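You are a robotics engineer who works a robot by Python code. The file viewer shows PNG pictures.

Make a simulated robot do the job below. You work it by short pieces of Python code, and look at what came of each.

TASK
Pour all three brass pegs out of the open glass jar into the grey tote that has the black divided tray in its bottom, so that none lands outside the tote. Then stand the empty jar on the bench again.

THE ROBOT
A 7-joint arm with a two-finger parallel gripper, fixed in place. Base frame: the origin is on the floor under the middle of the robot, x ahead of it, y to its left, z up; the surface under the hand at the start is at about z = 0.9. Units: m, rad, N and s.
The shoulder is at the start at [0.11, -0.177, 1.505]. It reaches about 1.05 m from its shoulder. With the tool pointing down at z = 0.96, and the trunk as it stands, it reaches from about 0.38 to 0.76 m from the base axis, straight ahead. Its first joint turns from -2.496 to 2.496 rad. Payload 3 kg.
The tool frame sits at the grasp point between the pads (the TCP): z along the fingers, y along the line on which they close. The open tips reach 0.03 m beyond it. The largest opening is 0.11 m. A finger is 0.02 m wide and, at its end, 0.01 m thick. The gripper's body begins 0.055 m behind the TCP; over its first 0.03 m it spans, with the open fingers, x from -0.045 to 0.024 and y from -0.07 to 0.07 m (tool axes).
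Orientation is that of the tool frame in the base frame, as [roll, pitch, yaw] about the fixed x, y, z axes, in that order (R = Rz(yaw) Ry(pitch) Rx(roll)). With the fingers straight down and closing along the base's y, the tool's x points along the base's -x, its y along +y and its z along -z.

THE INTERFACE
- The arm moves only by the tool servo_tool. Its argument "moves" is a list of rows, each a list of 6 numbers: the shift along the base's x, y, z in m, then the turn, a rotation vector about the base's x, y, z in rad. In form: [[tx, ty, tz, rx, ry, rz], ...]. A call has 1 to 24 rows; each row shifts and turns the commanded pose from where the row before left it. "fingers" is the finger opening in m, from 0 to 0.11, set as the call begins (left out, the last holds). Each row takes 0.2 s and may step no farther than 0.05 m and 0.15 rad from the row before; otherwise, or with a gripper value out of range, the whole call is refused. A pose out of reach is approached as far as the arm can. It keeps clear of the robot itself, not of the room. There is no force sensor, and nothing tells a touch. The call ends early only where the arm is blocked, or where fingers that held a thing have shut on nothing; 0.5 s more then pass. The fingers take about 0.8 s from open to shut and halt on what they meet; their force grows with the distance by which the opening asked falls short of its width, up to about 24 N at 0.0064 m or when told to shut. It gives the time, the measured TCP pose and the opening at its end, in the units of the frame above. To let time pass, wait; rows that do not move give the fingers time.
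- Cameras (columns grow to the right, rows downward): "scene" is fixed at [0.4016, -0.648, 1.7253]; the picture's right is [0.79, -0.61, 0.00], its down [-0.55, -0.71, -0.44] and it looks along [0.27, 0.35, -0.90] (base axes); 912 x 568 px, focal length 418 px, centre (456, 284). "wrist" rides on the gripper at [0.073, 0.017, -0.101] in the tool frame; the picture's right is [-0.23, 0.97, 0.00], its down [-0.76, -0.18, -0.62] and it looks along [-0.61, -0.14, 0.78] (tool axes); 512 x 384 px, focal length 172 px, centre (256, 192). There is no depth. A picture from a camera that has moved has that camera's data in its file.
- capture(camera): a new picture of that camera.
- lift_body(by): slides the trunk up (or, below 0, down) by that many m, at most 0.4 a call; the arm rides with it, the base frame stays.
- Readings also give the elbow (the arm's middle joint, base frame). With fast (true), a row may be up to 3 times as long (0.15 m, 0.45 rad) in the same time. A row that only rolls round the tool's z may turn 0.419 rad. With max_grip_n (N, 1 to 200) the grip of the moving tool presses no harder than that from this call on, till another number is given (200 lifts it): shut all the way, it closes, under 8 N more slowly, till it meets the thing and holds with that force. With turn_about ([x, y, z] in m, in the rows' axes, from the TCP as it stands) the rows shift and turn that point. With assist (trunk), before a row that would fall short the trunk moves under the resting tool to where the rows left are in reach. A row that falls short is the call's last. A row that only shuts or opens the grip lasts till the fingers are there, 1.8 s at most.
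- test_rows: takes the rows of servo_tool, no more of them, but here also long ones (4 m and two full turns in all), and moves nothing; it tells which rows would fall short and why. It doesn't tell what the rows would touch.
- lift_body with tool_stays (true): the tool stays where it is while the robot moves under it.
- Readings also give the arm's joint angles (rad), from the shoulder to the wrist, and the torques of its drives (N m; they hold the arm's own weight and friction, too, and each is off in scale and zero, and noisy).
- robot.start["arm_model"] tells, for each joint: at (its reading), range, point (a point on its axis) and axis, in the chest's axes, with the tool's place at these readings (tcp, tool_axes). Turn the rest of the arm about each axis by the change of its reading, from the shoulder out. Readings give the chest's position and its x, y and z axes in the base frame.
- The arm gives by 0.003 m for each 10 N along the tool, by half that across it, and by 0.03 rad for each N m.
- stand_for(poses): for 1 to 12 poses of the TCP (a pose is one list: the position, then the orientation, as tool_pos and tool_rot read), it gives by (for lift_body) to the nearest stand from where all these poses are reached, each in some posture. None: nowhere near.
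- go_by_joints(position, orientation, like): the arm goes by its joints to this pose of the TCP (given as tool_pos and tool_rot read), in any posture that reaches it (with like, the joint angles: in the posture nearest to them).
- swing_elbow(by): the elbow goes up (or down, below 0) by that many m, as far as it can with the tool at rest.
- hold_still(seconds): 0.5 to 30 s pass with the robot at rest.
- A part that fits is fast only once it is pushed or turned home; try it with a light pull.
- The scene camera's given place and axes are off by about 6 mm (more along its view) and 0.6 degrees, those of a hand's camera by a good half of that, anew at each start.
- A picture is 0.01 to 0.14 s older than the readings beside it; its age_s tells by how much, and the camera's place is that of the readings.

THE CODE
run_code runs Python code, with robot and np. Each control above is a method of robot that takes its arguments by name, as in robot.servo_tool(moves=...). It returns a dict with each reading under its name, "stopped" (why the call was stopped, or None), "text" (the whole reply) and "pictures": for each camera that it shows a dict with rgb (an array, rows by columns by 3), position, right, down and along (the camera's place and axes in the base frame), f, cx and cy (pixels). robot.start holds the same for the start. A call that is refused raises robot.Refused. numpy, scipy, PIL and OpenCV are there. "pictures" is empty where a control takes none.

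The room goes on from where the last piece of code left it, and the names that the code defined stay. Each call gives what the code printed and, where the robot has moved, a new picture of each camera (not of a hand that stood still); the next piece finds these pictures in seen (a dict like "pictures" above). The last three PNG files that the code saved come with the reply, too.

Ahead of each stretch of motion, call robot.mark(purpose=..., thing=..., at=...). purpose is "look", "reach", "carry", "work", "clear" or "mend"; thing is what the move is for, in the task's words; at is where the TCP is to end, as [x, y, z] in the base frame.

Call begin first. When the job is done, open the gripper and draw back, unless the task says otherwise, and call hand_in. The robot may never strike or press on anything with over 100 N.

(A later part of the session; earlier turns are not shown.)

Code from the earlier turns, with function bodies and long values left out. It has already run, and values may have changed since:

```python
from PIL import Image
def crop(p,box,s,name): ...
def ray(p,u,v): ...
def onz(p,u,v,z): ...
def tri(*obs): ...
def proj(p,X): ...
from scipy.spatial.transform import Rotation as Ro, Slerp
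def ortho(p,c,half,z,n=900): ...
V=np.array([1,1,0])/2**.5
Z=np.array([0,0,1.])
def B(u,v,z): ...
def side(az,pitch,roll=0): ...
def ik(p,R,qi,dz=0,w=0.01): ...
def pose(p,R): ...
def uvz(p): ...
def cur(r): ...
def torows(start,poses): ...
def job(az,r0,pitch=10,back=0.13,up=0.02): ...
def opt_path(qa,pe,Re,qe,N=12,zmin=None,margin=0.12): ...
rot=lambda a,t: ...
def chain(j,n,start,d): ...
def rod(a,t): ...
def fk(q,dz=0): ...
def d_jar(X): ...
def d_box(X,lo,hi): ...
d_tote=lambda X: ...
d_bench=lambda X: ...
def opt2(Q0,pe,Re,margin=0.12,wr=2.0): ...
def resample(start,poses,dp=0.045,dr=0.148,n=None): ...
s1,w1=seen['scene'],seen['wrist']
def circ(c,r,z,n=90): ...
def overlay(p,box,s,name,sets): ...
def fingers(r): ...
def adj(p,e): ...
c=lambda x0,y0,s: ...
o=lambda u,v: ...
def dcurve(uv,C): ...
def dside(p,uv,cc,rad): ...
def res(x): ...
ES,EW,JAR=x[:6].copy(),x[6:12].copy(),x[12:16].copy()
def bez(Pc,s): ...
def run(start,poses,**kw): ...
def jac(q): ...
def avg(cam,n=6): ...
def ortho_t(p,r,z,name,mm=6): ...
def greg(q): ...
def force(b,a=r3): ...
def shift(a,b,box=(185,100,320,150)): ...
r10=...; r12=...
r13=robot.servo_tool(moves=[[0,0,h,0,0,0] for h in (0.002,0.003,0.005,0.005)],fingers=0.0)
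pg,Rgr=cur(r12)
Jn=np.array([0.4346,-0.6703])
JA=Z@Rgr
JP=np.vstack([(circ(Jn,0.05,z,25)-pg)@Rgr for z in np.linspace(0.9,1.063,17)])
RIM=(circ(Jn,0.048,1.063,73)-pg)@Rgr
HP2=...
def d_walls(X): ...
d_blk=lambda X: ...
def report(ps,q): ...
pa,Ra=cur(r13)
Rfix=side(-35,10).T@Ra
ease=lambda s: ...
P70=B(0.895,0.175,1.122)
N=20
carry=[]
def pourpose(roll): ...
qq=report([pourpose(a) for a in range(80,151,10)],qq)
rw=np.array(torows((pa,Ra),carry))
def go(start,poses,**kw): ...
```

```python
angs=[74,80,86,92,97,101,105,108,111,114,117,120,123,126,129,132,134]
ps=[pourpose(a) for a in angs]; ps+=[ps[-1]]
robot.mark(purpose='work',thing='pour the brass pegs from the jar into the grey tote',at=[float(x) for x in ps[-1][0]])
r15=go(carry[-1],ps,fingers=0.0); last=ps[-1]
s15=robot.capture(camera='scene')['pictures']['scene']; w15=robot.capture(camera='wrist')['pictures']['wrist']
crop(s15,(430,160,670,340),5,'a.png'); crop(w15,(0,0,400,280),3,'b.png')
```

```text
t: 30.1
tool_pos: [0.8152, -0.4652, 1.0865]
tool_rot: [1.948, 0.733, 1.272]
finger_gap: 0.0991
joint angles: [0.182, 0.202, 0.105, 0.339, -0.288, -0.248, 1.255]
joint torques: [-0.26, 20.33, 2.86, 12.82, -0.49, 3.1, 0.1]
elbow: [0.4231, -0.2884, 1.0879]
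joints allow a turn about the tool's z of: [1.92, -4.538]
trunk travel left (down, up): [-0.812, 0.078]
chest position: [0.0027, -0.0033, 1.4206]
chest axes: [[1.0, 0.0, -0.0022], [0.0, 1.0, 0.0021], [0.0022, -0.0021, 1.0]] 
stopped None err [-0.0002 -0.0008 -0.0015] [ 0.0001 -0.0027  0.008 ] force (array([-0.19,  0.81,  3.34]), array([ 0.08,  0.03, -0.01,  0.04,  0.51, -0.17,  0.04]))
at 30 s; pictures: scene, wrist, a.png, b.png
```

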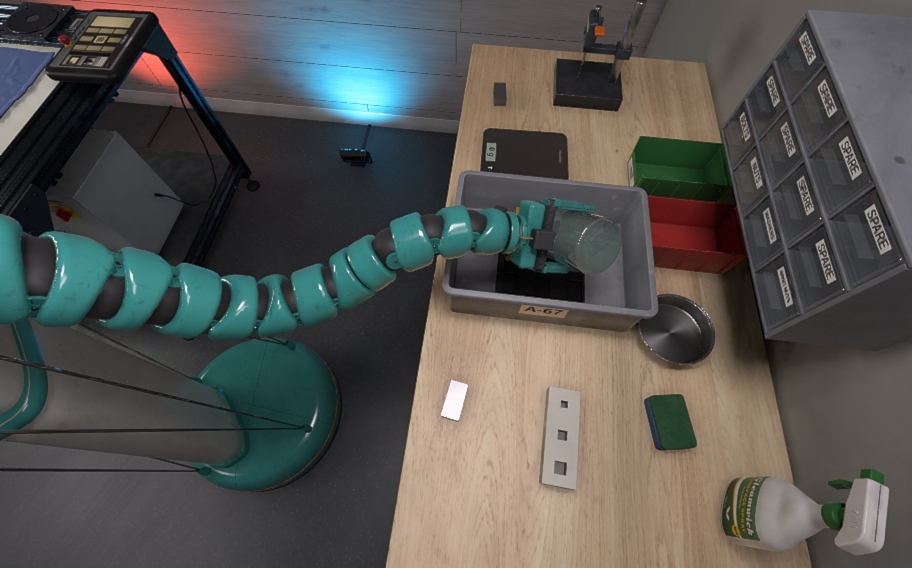

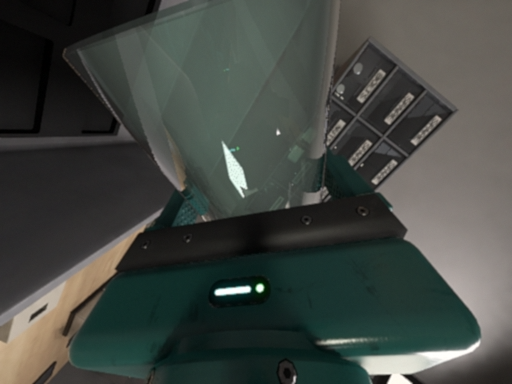

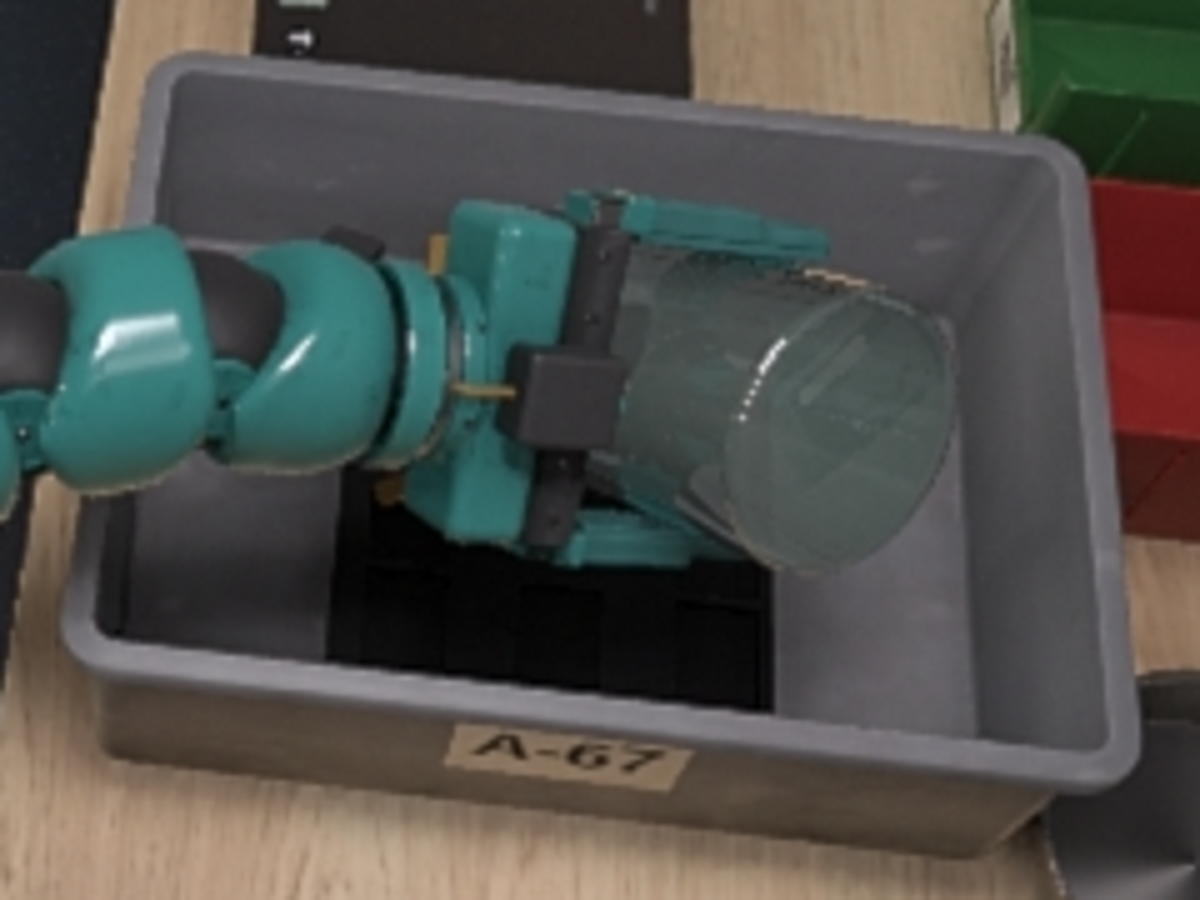

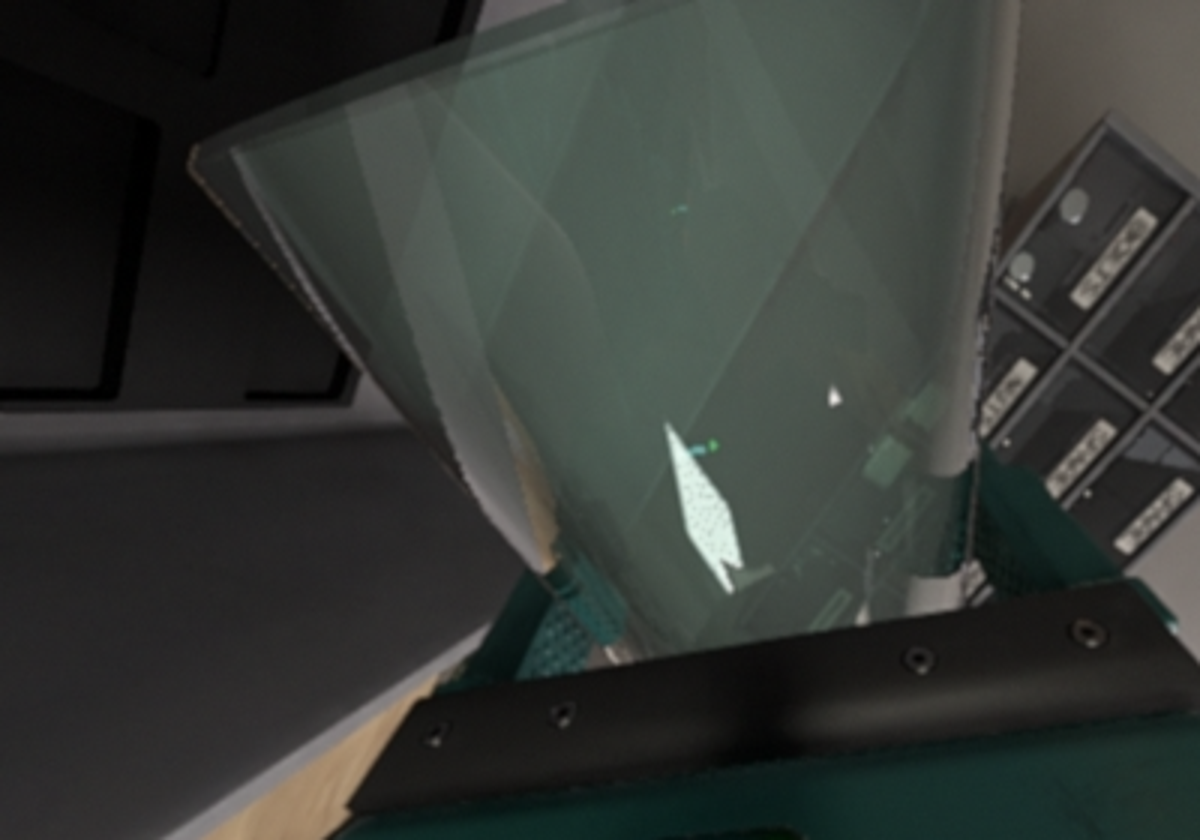

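```python
end=(pg+Z*0.016,Rgr)
back=[pourpose(a) for a in (129,121,113,105,97,89,81,73)]
pS=back[-1][0]; N=16
for i in range(1,N+1):
    t=i/N; s=0.65*ease(t)+0.35*t
    p=bez([pS,B(0.86,0.03,1.14),end[0]+Z*0.07+V*0.01,end[0]],s)
    k=np.interp(i,[0,1,2,3,4,5,6,7,8,9,10,11],[73,65,57,49,41,33,25,18,11,6,2,0])
    Rf=Slerp([0,1],Ro.from_matrix([Rfix,side(-35,10).T@Rgr]))(t).as_matrix()
    back.append((p,side(-32-3*s,10+4*k/70,-k)@Rf))
qq=report(back,np.array(r15['joint angles']))
rw=np.array(torows(last,back)); print(np.linalg.norm(rw[:,:3],axis=1).max(),np.linalg.norm(rw[:,3:],axis=1).max())
ok=min(min(d_walls(a+JP@b.T).min(),d_walls(a+HP2@b.T).min()) for a,b in back)>0.02
if ok:
    robot.mark(purpose='carry',thing='empty jar',at=[float(x) for x in pg])
    r16=go(last,back,fingers=0.0)
    s16=robot.capture(camera='scene')['pictures']['scene']; crop(s16,(430,160,670,340),5,'a.png'); crop(s16,(390,420,550,550),6,'b.png')
```

```text
[0.905 0.243 1.088] tilt 123 dir [-0.5   0.67] lip [0.877 0.286 0.992] jar 0.054 hand 0.041 arm 0.067 blk 0.212 [ 0.2   0.2   0.09  0.34 -0.29 -0.25  1.33] 0.0
[0.905 0.233 1.089] tilt 116 dir [-0.49  0.76] lip [0.876 0.289 1.   ] jar 0.044 hand 0.035 arm 0.063 blk 0.197 [ 0.24  0.2   0.08  0.35 -0.28 -0.25  1.43] 0.0
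[0.905 0.222 1.09 ] tilt 109 dir [-0.47  0.82] lip [0.872 0.288 1.01 ] jar 0.035 hand 0.029 arm 0.061 blk 0.184 [ 0.28  0.19  0.06  0.35 -0.26 -0.25  1.53] 0.0
[0.904 0.211 1.095] tilt 101 dir [-0.44  0.88] lip [0.872 0.288 1.026] jar 0.031 hand 0.028 arm 0.064 blk 0.175 [ 0.31  0.19  0.05  0.37 -0.24 -0.26  1.62] 0.0
[0.902 0.2   1.103] tilt  94 dir [-0.41  0.91] lip [0.868 0.285 1.045] jar 0.032 hand 0.028 arm 0.069 blk 0.169 [ 0.35  0.18  0.03  0.38 -0.22 -0.27  1.7 ] 0.0
[0.9   0.189 1.111] tilt  86 dir [-0.38  0.92] lip [0.868 0.283 1.065] jar 0.033 hand 0.031 arm 0.076 blk 0.164 [ 0.39  0.18  0.01  0.39 -0.21 -0.27  1.79] 0.0
[0.898 0.183 1.115] tilt  79 dir [-0.34  0.92] lip [0.868 0.283 1.084] jar 0.031 hand 0.036 arm 0.079 blk 0.163 [ 0.42  0.17 -0.01  0.4  -0.21 -0.28  1.89] 0.0
[0.896 0.177 1.12 ] tilt  71 dir [-0.3  0.9] lip [0.865 0.28  1.103] jar 0.028 hand 0.040 arm 0.083 blk 0.163 [ 0.45  0.17 -0.03  0.41 -0.21 -0.28  1.99] 0.0
[0.893 0.164 1.122] tilt  64 dir [-0.26  0.86] lip [0.865 0.269 1.119] jar 0.025 hand 0.039 arm 0.084 blk 0.157 [ 0.49  0.16 -0.05  0.42 -0.19 -0.28  2.07] 0.0
[0.887 0.145 1.123] tilt  56 dir [-0.22  0.8 ] lip [0.864 0.25  1.135] jar 0.027 hand 0.040 arm 0.086 blk 0.149 [ 0.54  0.15 -0.07  0.43 -0.15 -0.28  2.14] 0.0
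[0.88  0.12  1.123] tilt  48 dir [-0.19  0.72] lip [0.861 0.223 1.149] jar 0.035 hand 0.040 arm 0.092 blk 0.139 [ 0.6   0.14 -0.09  0.45 -0.1  -0.29  2.2 ] 0.0
[0.871 0.091 1.121] tilt  40 dir [-0.15  0.63] lip [0.856 0.19  1.161] jar 0.048 hand 0.044 arm 0.102 blk 0.127 [ 0.67  0.12 -0.11  0.47 -0.03 -0.29  2.24] 0.0
[0.86  0.058 1.116] tilt  32 dir [-0.11  0.52] lip [0.845 0.15  1.17 ] jar 0.067 hand 0.054 arm 0.117 blk 0.114 [ 0.74  0.1  -0.12  0.48  0.06 -0.3   2.28] 0.0
[0.848 0.023 1.109] tilt  25 dir [-0.08  0.41] lip [0.837 0.107 1.175] jar 0.090 hand 0.074 arm 0.136 blk 0.102 [ 0.83  0.08 -0.13  0.49  0.16 -0.3   2.31] 0.0
[ 0.835 -0.013  1.098] tilt  18 dir [-0.05  0.3 ] lip [0.828 0.064 1.174] jar 0.116 hand 0.099 arm 0.159 blk 0.095 [ 0.92  0.06 -0.14  0.5   0.27 -0.31  2.33] 0.0
[ 0.822 -0.048  1.086] tilt  11 dir [-0.03  0.19] lip [0.818 0.02  1.17 ] jar 0.143 hand 0.126 arm 0.183 blk 0.088 [ 1.02  0.05 -0.14  0.5   0.4  -0.31  2.34] 0.0
[ 0.81  -0.079  1.071] tilt   6 dir [-0.01  0.1 ] lip [ 0.808 -0.019  1.161] jar 0.170 hand 0.153 arm 0.207 blk 0.079 [ 1.11  0.04 -0.14  0.5   0.51 -0.32  2.33] 0.0
[ 0.799 -0.107  1.055] tilt   2 dir [-0.    0.03] lip [ 0.799 -0.053  1.149] jar 0.195 hand 0.178 arm 0.230 blk 0.067 [ 1.19  0.03 -0.13  0.49  0.62 -0.32  2.3 ] 0.0
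[ 0.79  -0.129  1.039] tilt   0 dir [ 0. -0.] lip [ 0.844 -0.13   1.135] jar 0.216 hand 0.199 arm 0.250 blk 0.055 [ 1.26  0.02 -0.12  0.48  0.72 -0.32  2.25] 0.0
[ 0.784 -0.146  1.024] tilt   0 dir [ 0. -0.] lip [ 0.837 -0.147  1.12 ] jar 0.233 hand 0.215 arm 0.265 blk 0.047 [ 1.31  0.02 -0.11  0.47  0.8  -0.31  2.19] 0.0
[ 0.779 -0.158  1.01 ] tilt   0 dir [ 0. -0.] lip [ 0.833 -0.159  1.106] jar 0.245 hand 0.227 arm 0.275 blk 0.045 [ 1.34  0.02 -0.1   0.46  0.86 -0.31  2.13] 0.0
[ 0.777 -0.165  0.999] tilt   0 dir [ 0. -0.] lip [ 0.83  -0.166  1.094] jar 0.252 hand 0.234 arm 0.282 blk 0.046 [ 1.36  0.02 -0.1   0.45  0.9  -0.31  2.07] 0.0
[ 0.776 -0.168  0.99 ] tilt   0 dir [ 0. -0.] lip [ 0.829 -0.169  1.085] jar 0.255 hand 0.238 arm 0.285 blk 0.048 [ 1.38  0.02 -0.1   0.44  0.93 -0.3   2.04] 0.0
[ 0.776 -0.169  0.984] tilt   0 dir [-0. -0.] lip [ 0.815 -0.133  1.079] jar 0.257 hand 0.239 arm 0.286 blk 0.049 [ 1.38  0.02 -0.1   0.43  0.95 -0.3   2.01] 0.0
0.03929826672285526 0.14068744920051623
t: 35.5
tool_pos: [0.4262, -0.6659, 0.9829]
tool_rot: [3.127, -1.397, -0.591]
finger_gap: 0.0991
joint angles: [1.513, 0.005, -0.222, 0.435, 0.813, -0.344, 1.873]
joint torques: [-0.5, 12.73, -5.58, 9.9, 2.29, 1.08, 0.1]
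elbow: [0.2131, -0.3166, 0.9992]
joints allow a turn about the tool's z of: [1.571, -5.236]
trunk travel left (down, up): [-0.812, 0.078]
chest position: [0.0006, -0.0038, 1.4197]
chest axes: [[1.0, 0.0, -0.0009], [0.0, 1.0, 0.0026], [0.0009, -0.0026, 1.0]] 
stopped None err [-0.0025  0.0024 -0.0006] [-0.0031 -0.0015  0.0012] force (array([0.32, 0.41, 2.85]), array([ 0.28,  0.03, -0.03, -0.05,  0.24, -0.15,  0.04]))
at 36 s; pictures: scene, wrist, a.png, b.png
```

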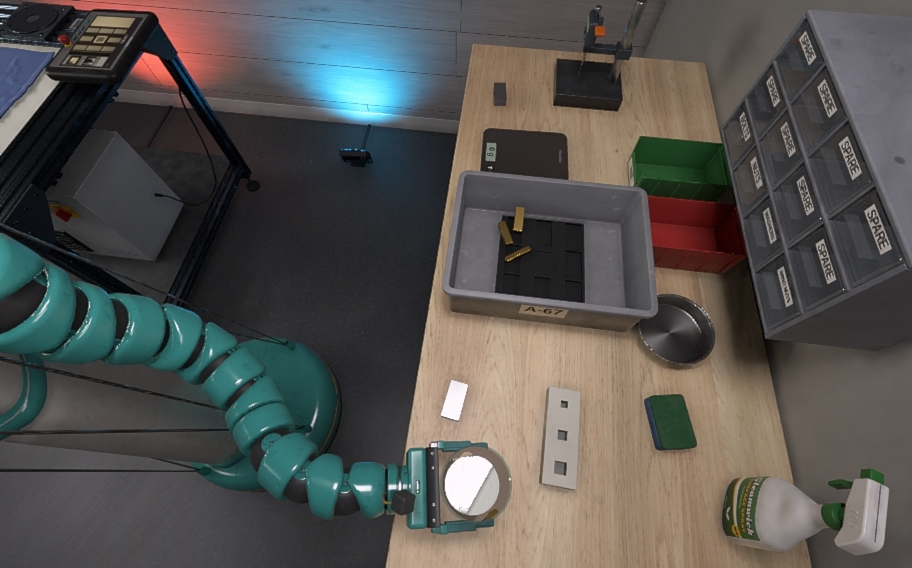

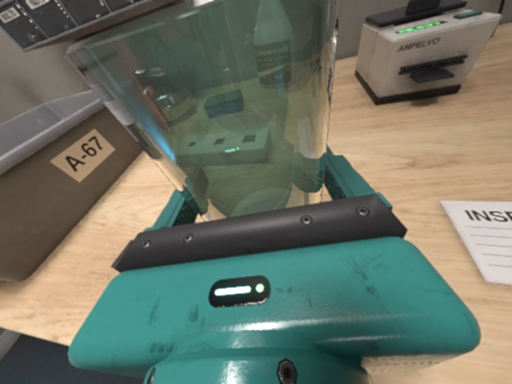

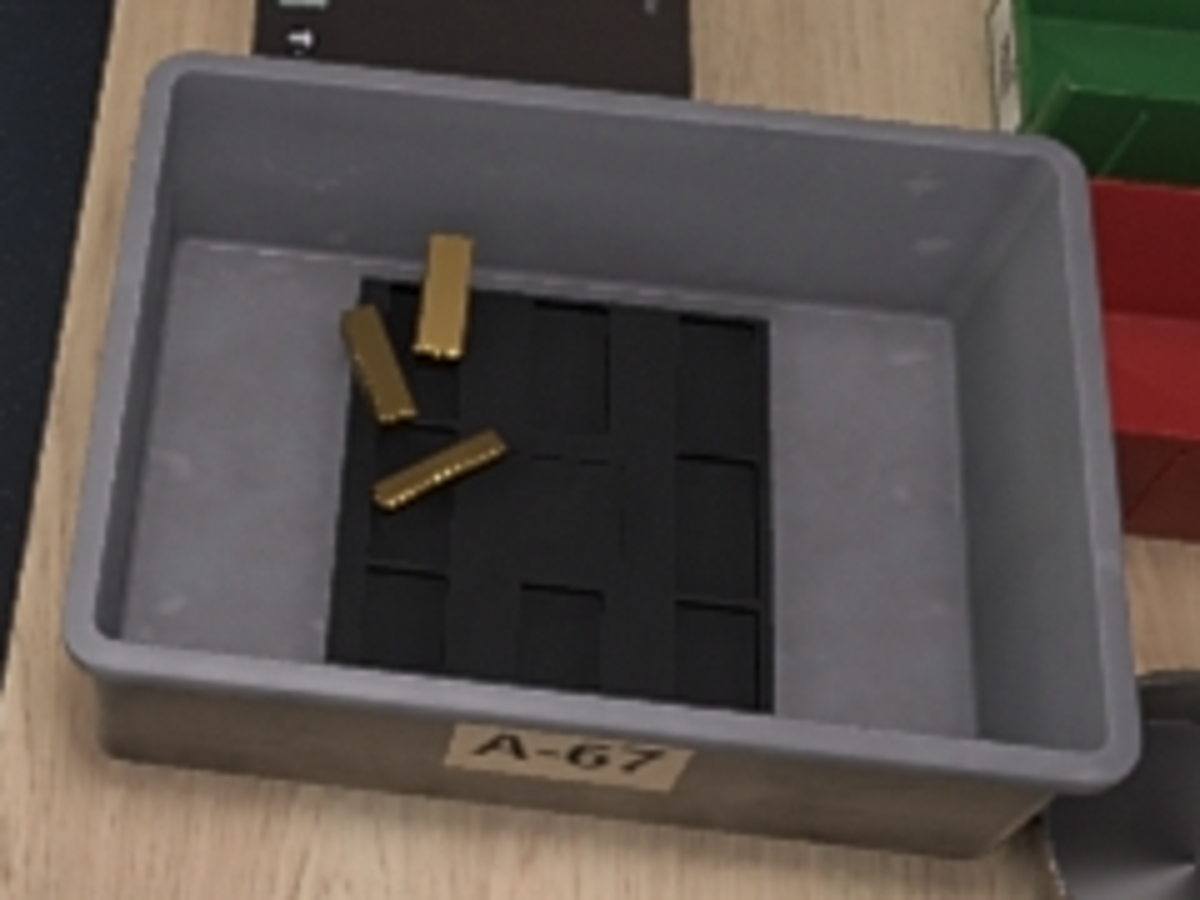

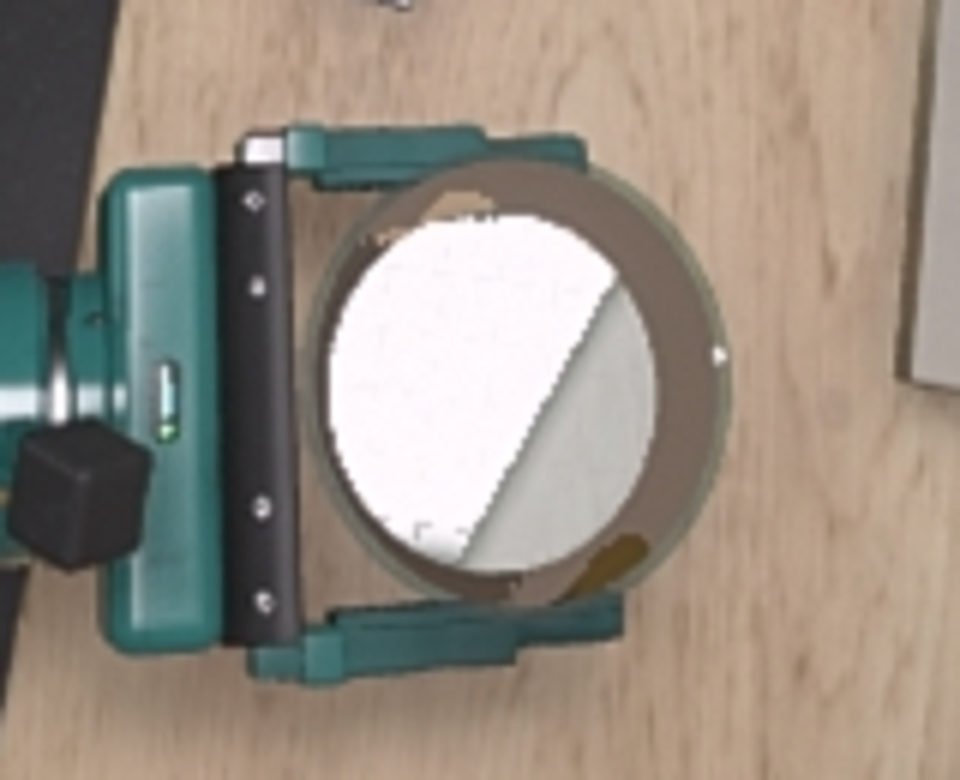

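```python
r17=robot.servo_tool(moves=[[0,0,-h,0,0,0] for h in (0.006,0.005,0.0035,0.002)],fingers=0.0); F=force(r17,r10)[0]; print(r17['tool_pos'],F)
if F[2]<1.2:
    p,R=cur(r17); out=p-0.12*R[:,2]+Z*0.02
    robot.mark(purpose='clear',thing='empty jar',at=[float(x) for x in out])
    r18=robot.servo_tool(moves=[[0]*6],fingers=0.11); print(r18['text'],force(r18,r10))
    ortho_t(adj(robot.capture(camera='scene')['pictures']['scene'],ES),r18,1.063,'a.png')
```

```text
[0.4284, -0.668, 0.9678] [-2.8   0.33 -3.27]
t: 37.9
tool_pos: [0.4293, -0.6682, 0.9652]
tool_rot: [3.138, -1.398, -0.603]
finger_gap: 0.1098
joint angles: [1.525, 0.009, -0.215, 0.415, 0.859, -0.33, 1.815]
joint torques: [-0.68, 7.29, -3.79, 4.98, 1.48, 0.17, 0.1]
elbow: [0.208, -0.3199, 0.991]
joints allow a turn about the tool's z of: [1.745, -5.061]
trunk travel left (down, up): [-0.812, 0.078]
chest position: [0.0003, -0.0034, 1.4197]
chest axes: [[1.0, 0.0, -0.0007], [0.0, 1.0, 0.0023], [0.0007, -0.0023, 1.0]] (array([-0.48,  0.06, -0.19]), array([ 0.11,  0.  , -0.03, -0.03,  0.11, -0.03,  0.04]))
at 38 s; pictures: scene, wrist, a.png
```

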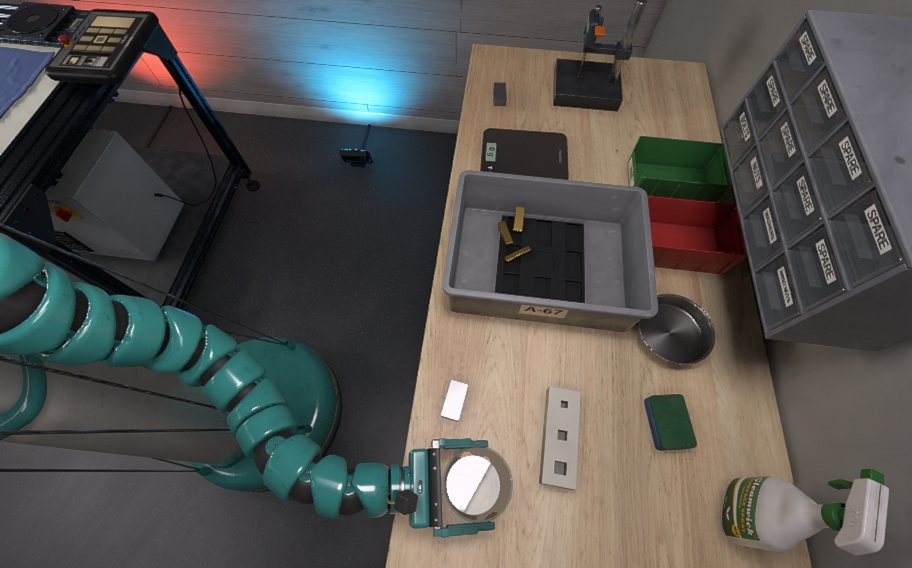

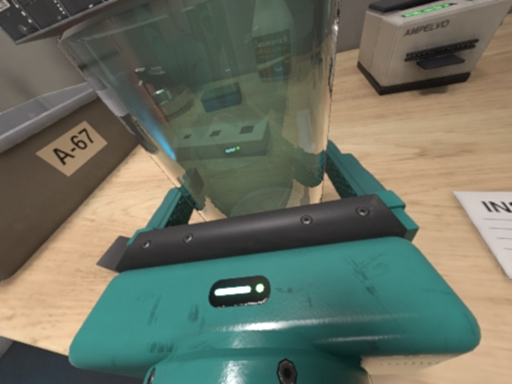

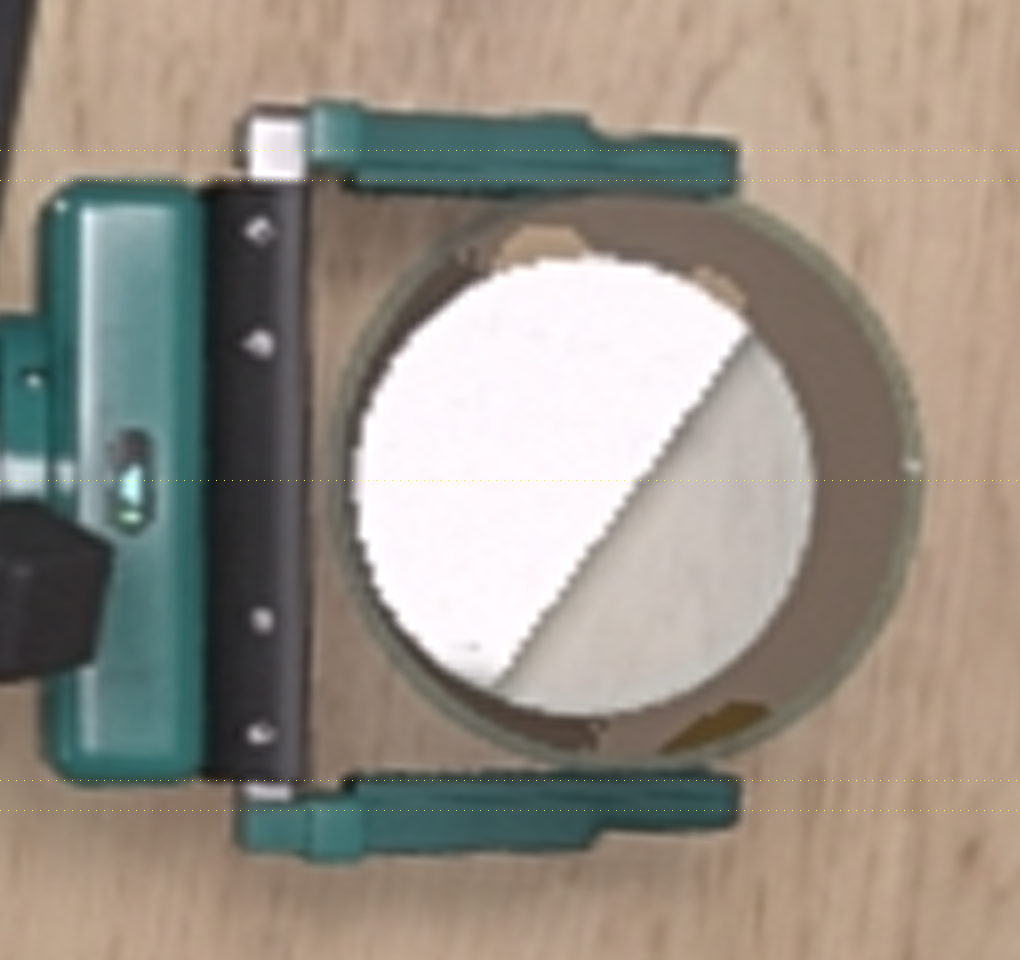

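```python
p,R=cur(r18)
ps=[(p-d*R[:,2]+Z*h,R) for d,h in ((0.01,0),(0.028,0.001),(0.052,0.004),(0.08,0.011),(0.108,0.021),(0.125,0.028))]
robot.mark(purpose='clear',thing='empty jar',at=[float(x) for x in ps[-1][0]])
r19=run((p,R),ps)
sE=robot.capture(camera='scene')['pictures']['scene']
Image.fromarray(np.hstack([s1['rgb'][20:,400:],sE['rgb'][20:,400:]])).resize((1536,822),Image.BICUBIC).save('a.png')
```

```text
t: 39.6
tool_pos: [0.3259, -0.6, 1.0151]
tool_rot: [3.137, -1.396, -0.603]
finger_gap: 0.1098
joint angles: [1.691, -0.08, -0.197, 0.548, 0.918, -0.464, 1.944]
joint torques: [-0.05, 4.86, -2.81, 4.6, 1.89, 0.36, 0.04]
elbow: [0.1732, -0.2586, 0.9974]
joints allow a turn about the tool's z of: [1.571, -5.411]
trunk travel left (down, up): [-0.812, 0.078]
chest position: [0.0016, -0.0029, 1.4199]
chest axes: [[1.0, 0.0, -0.0005], [0.0, 1.0, 0.002], [0.0005, -0.002, 1.0]] 
stopped None err [-0.0022 -0.002   0.0004] [ 0.001   0.0017 -0.001 ]
at 40 s; pictures: scene, wrist, a.png
```

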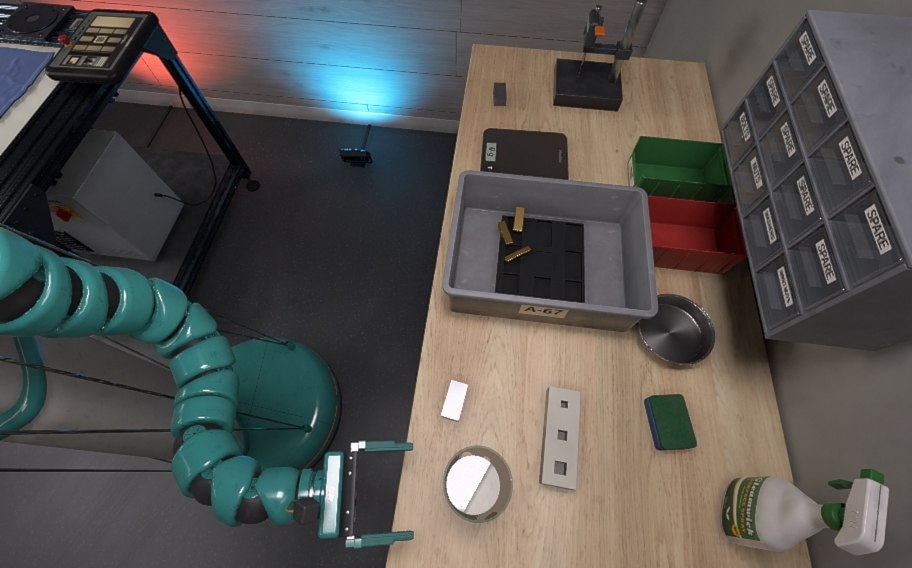

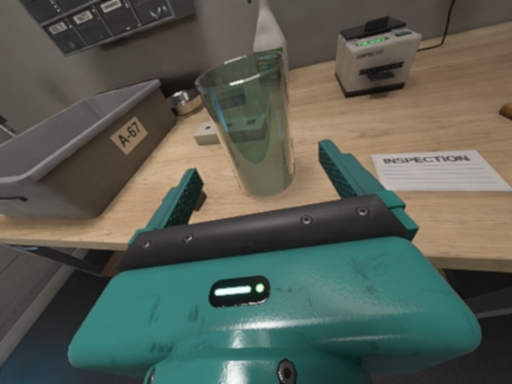

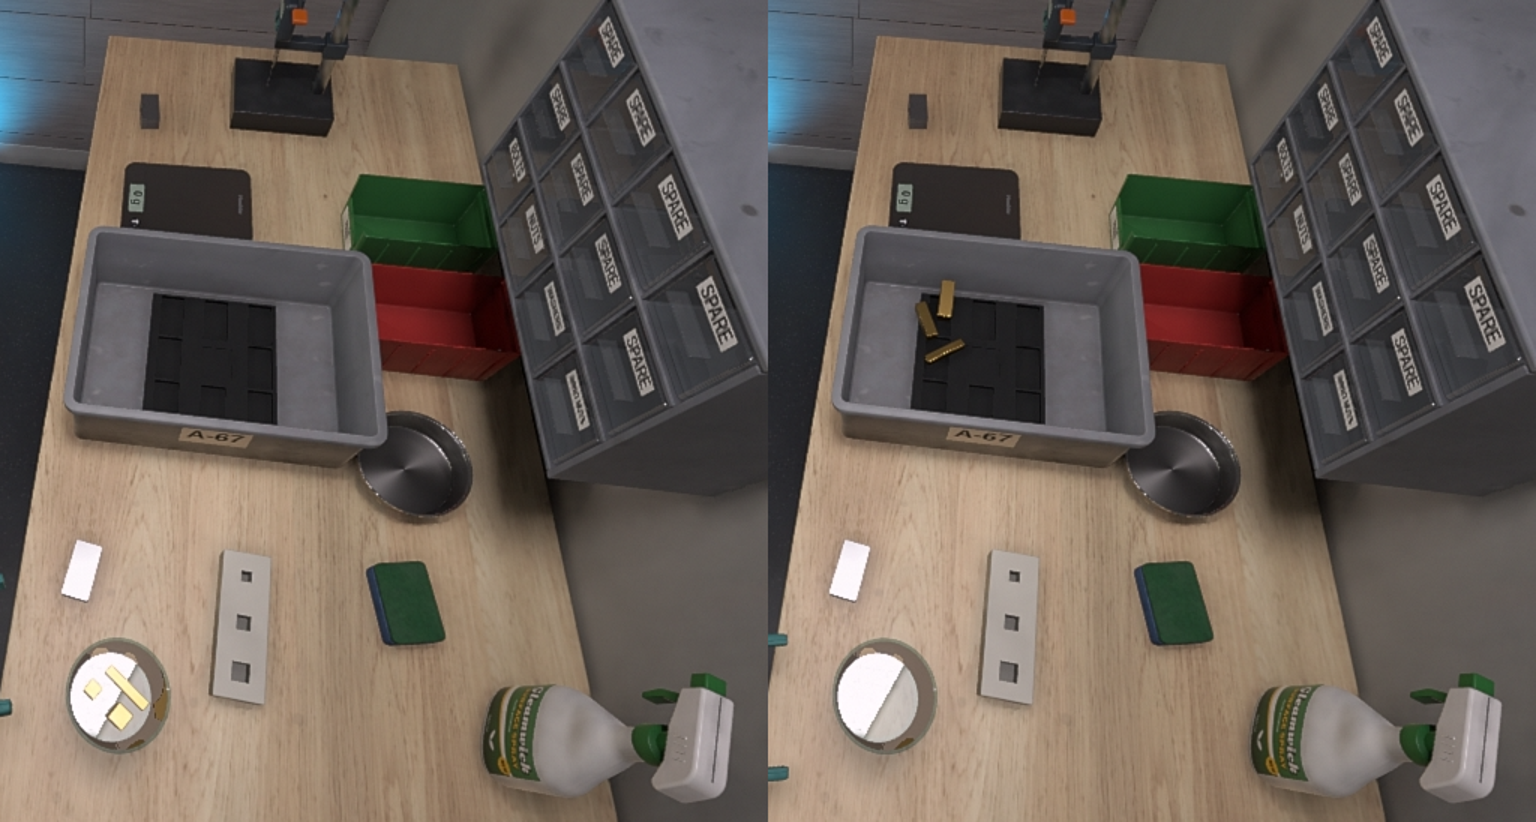

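Request:
hand_in()

```text
Handed in.
```

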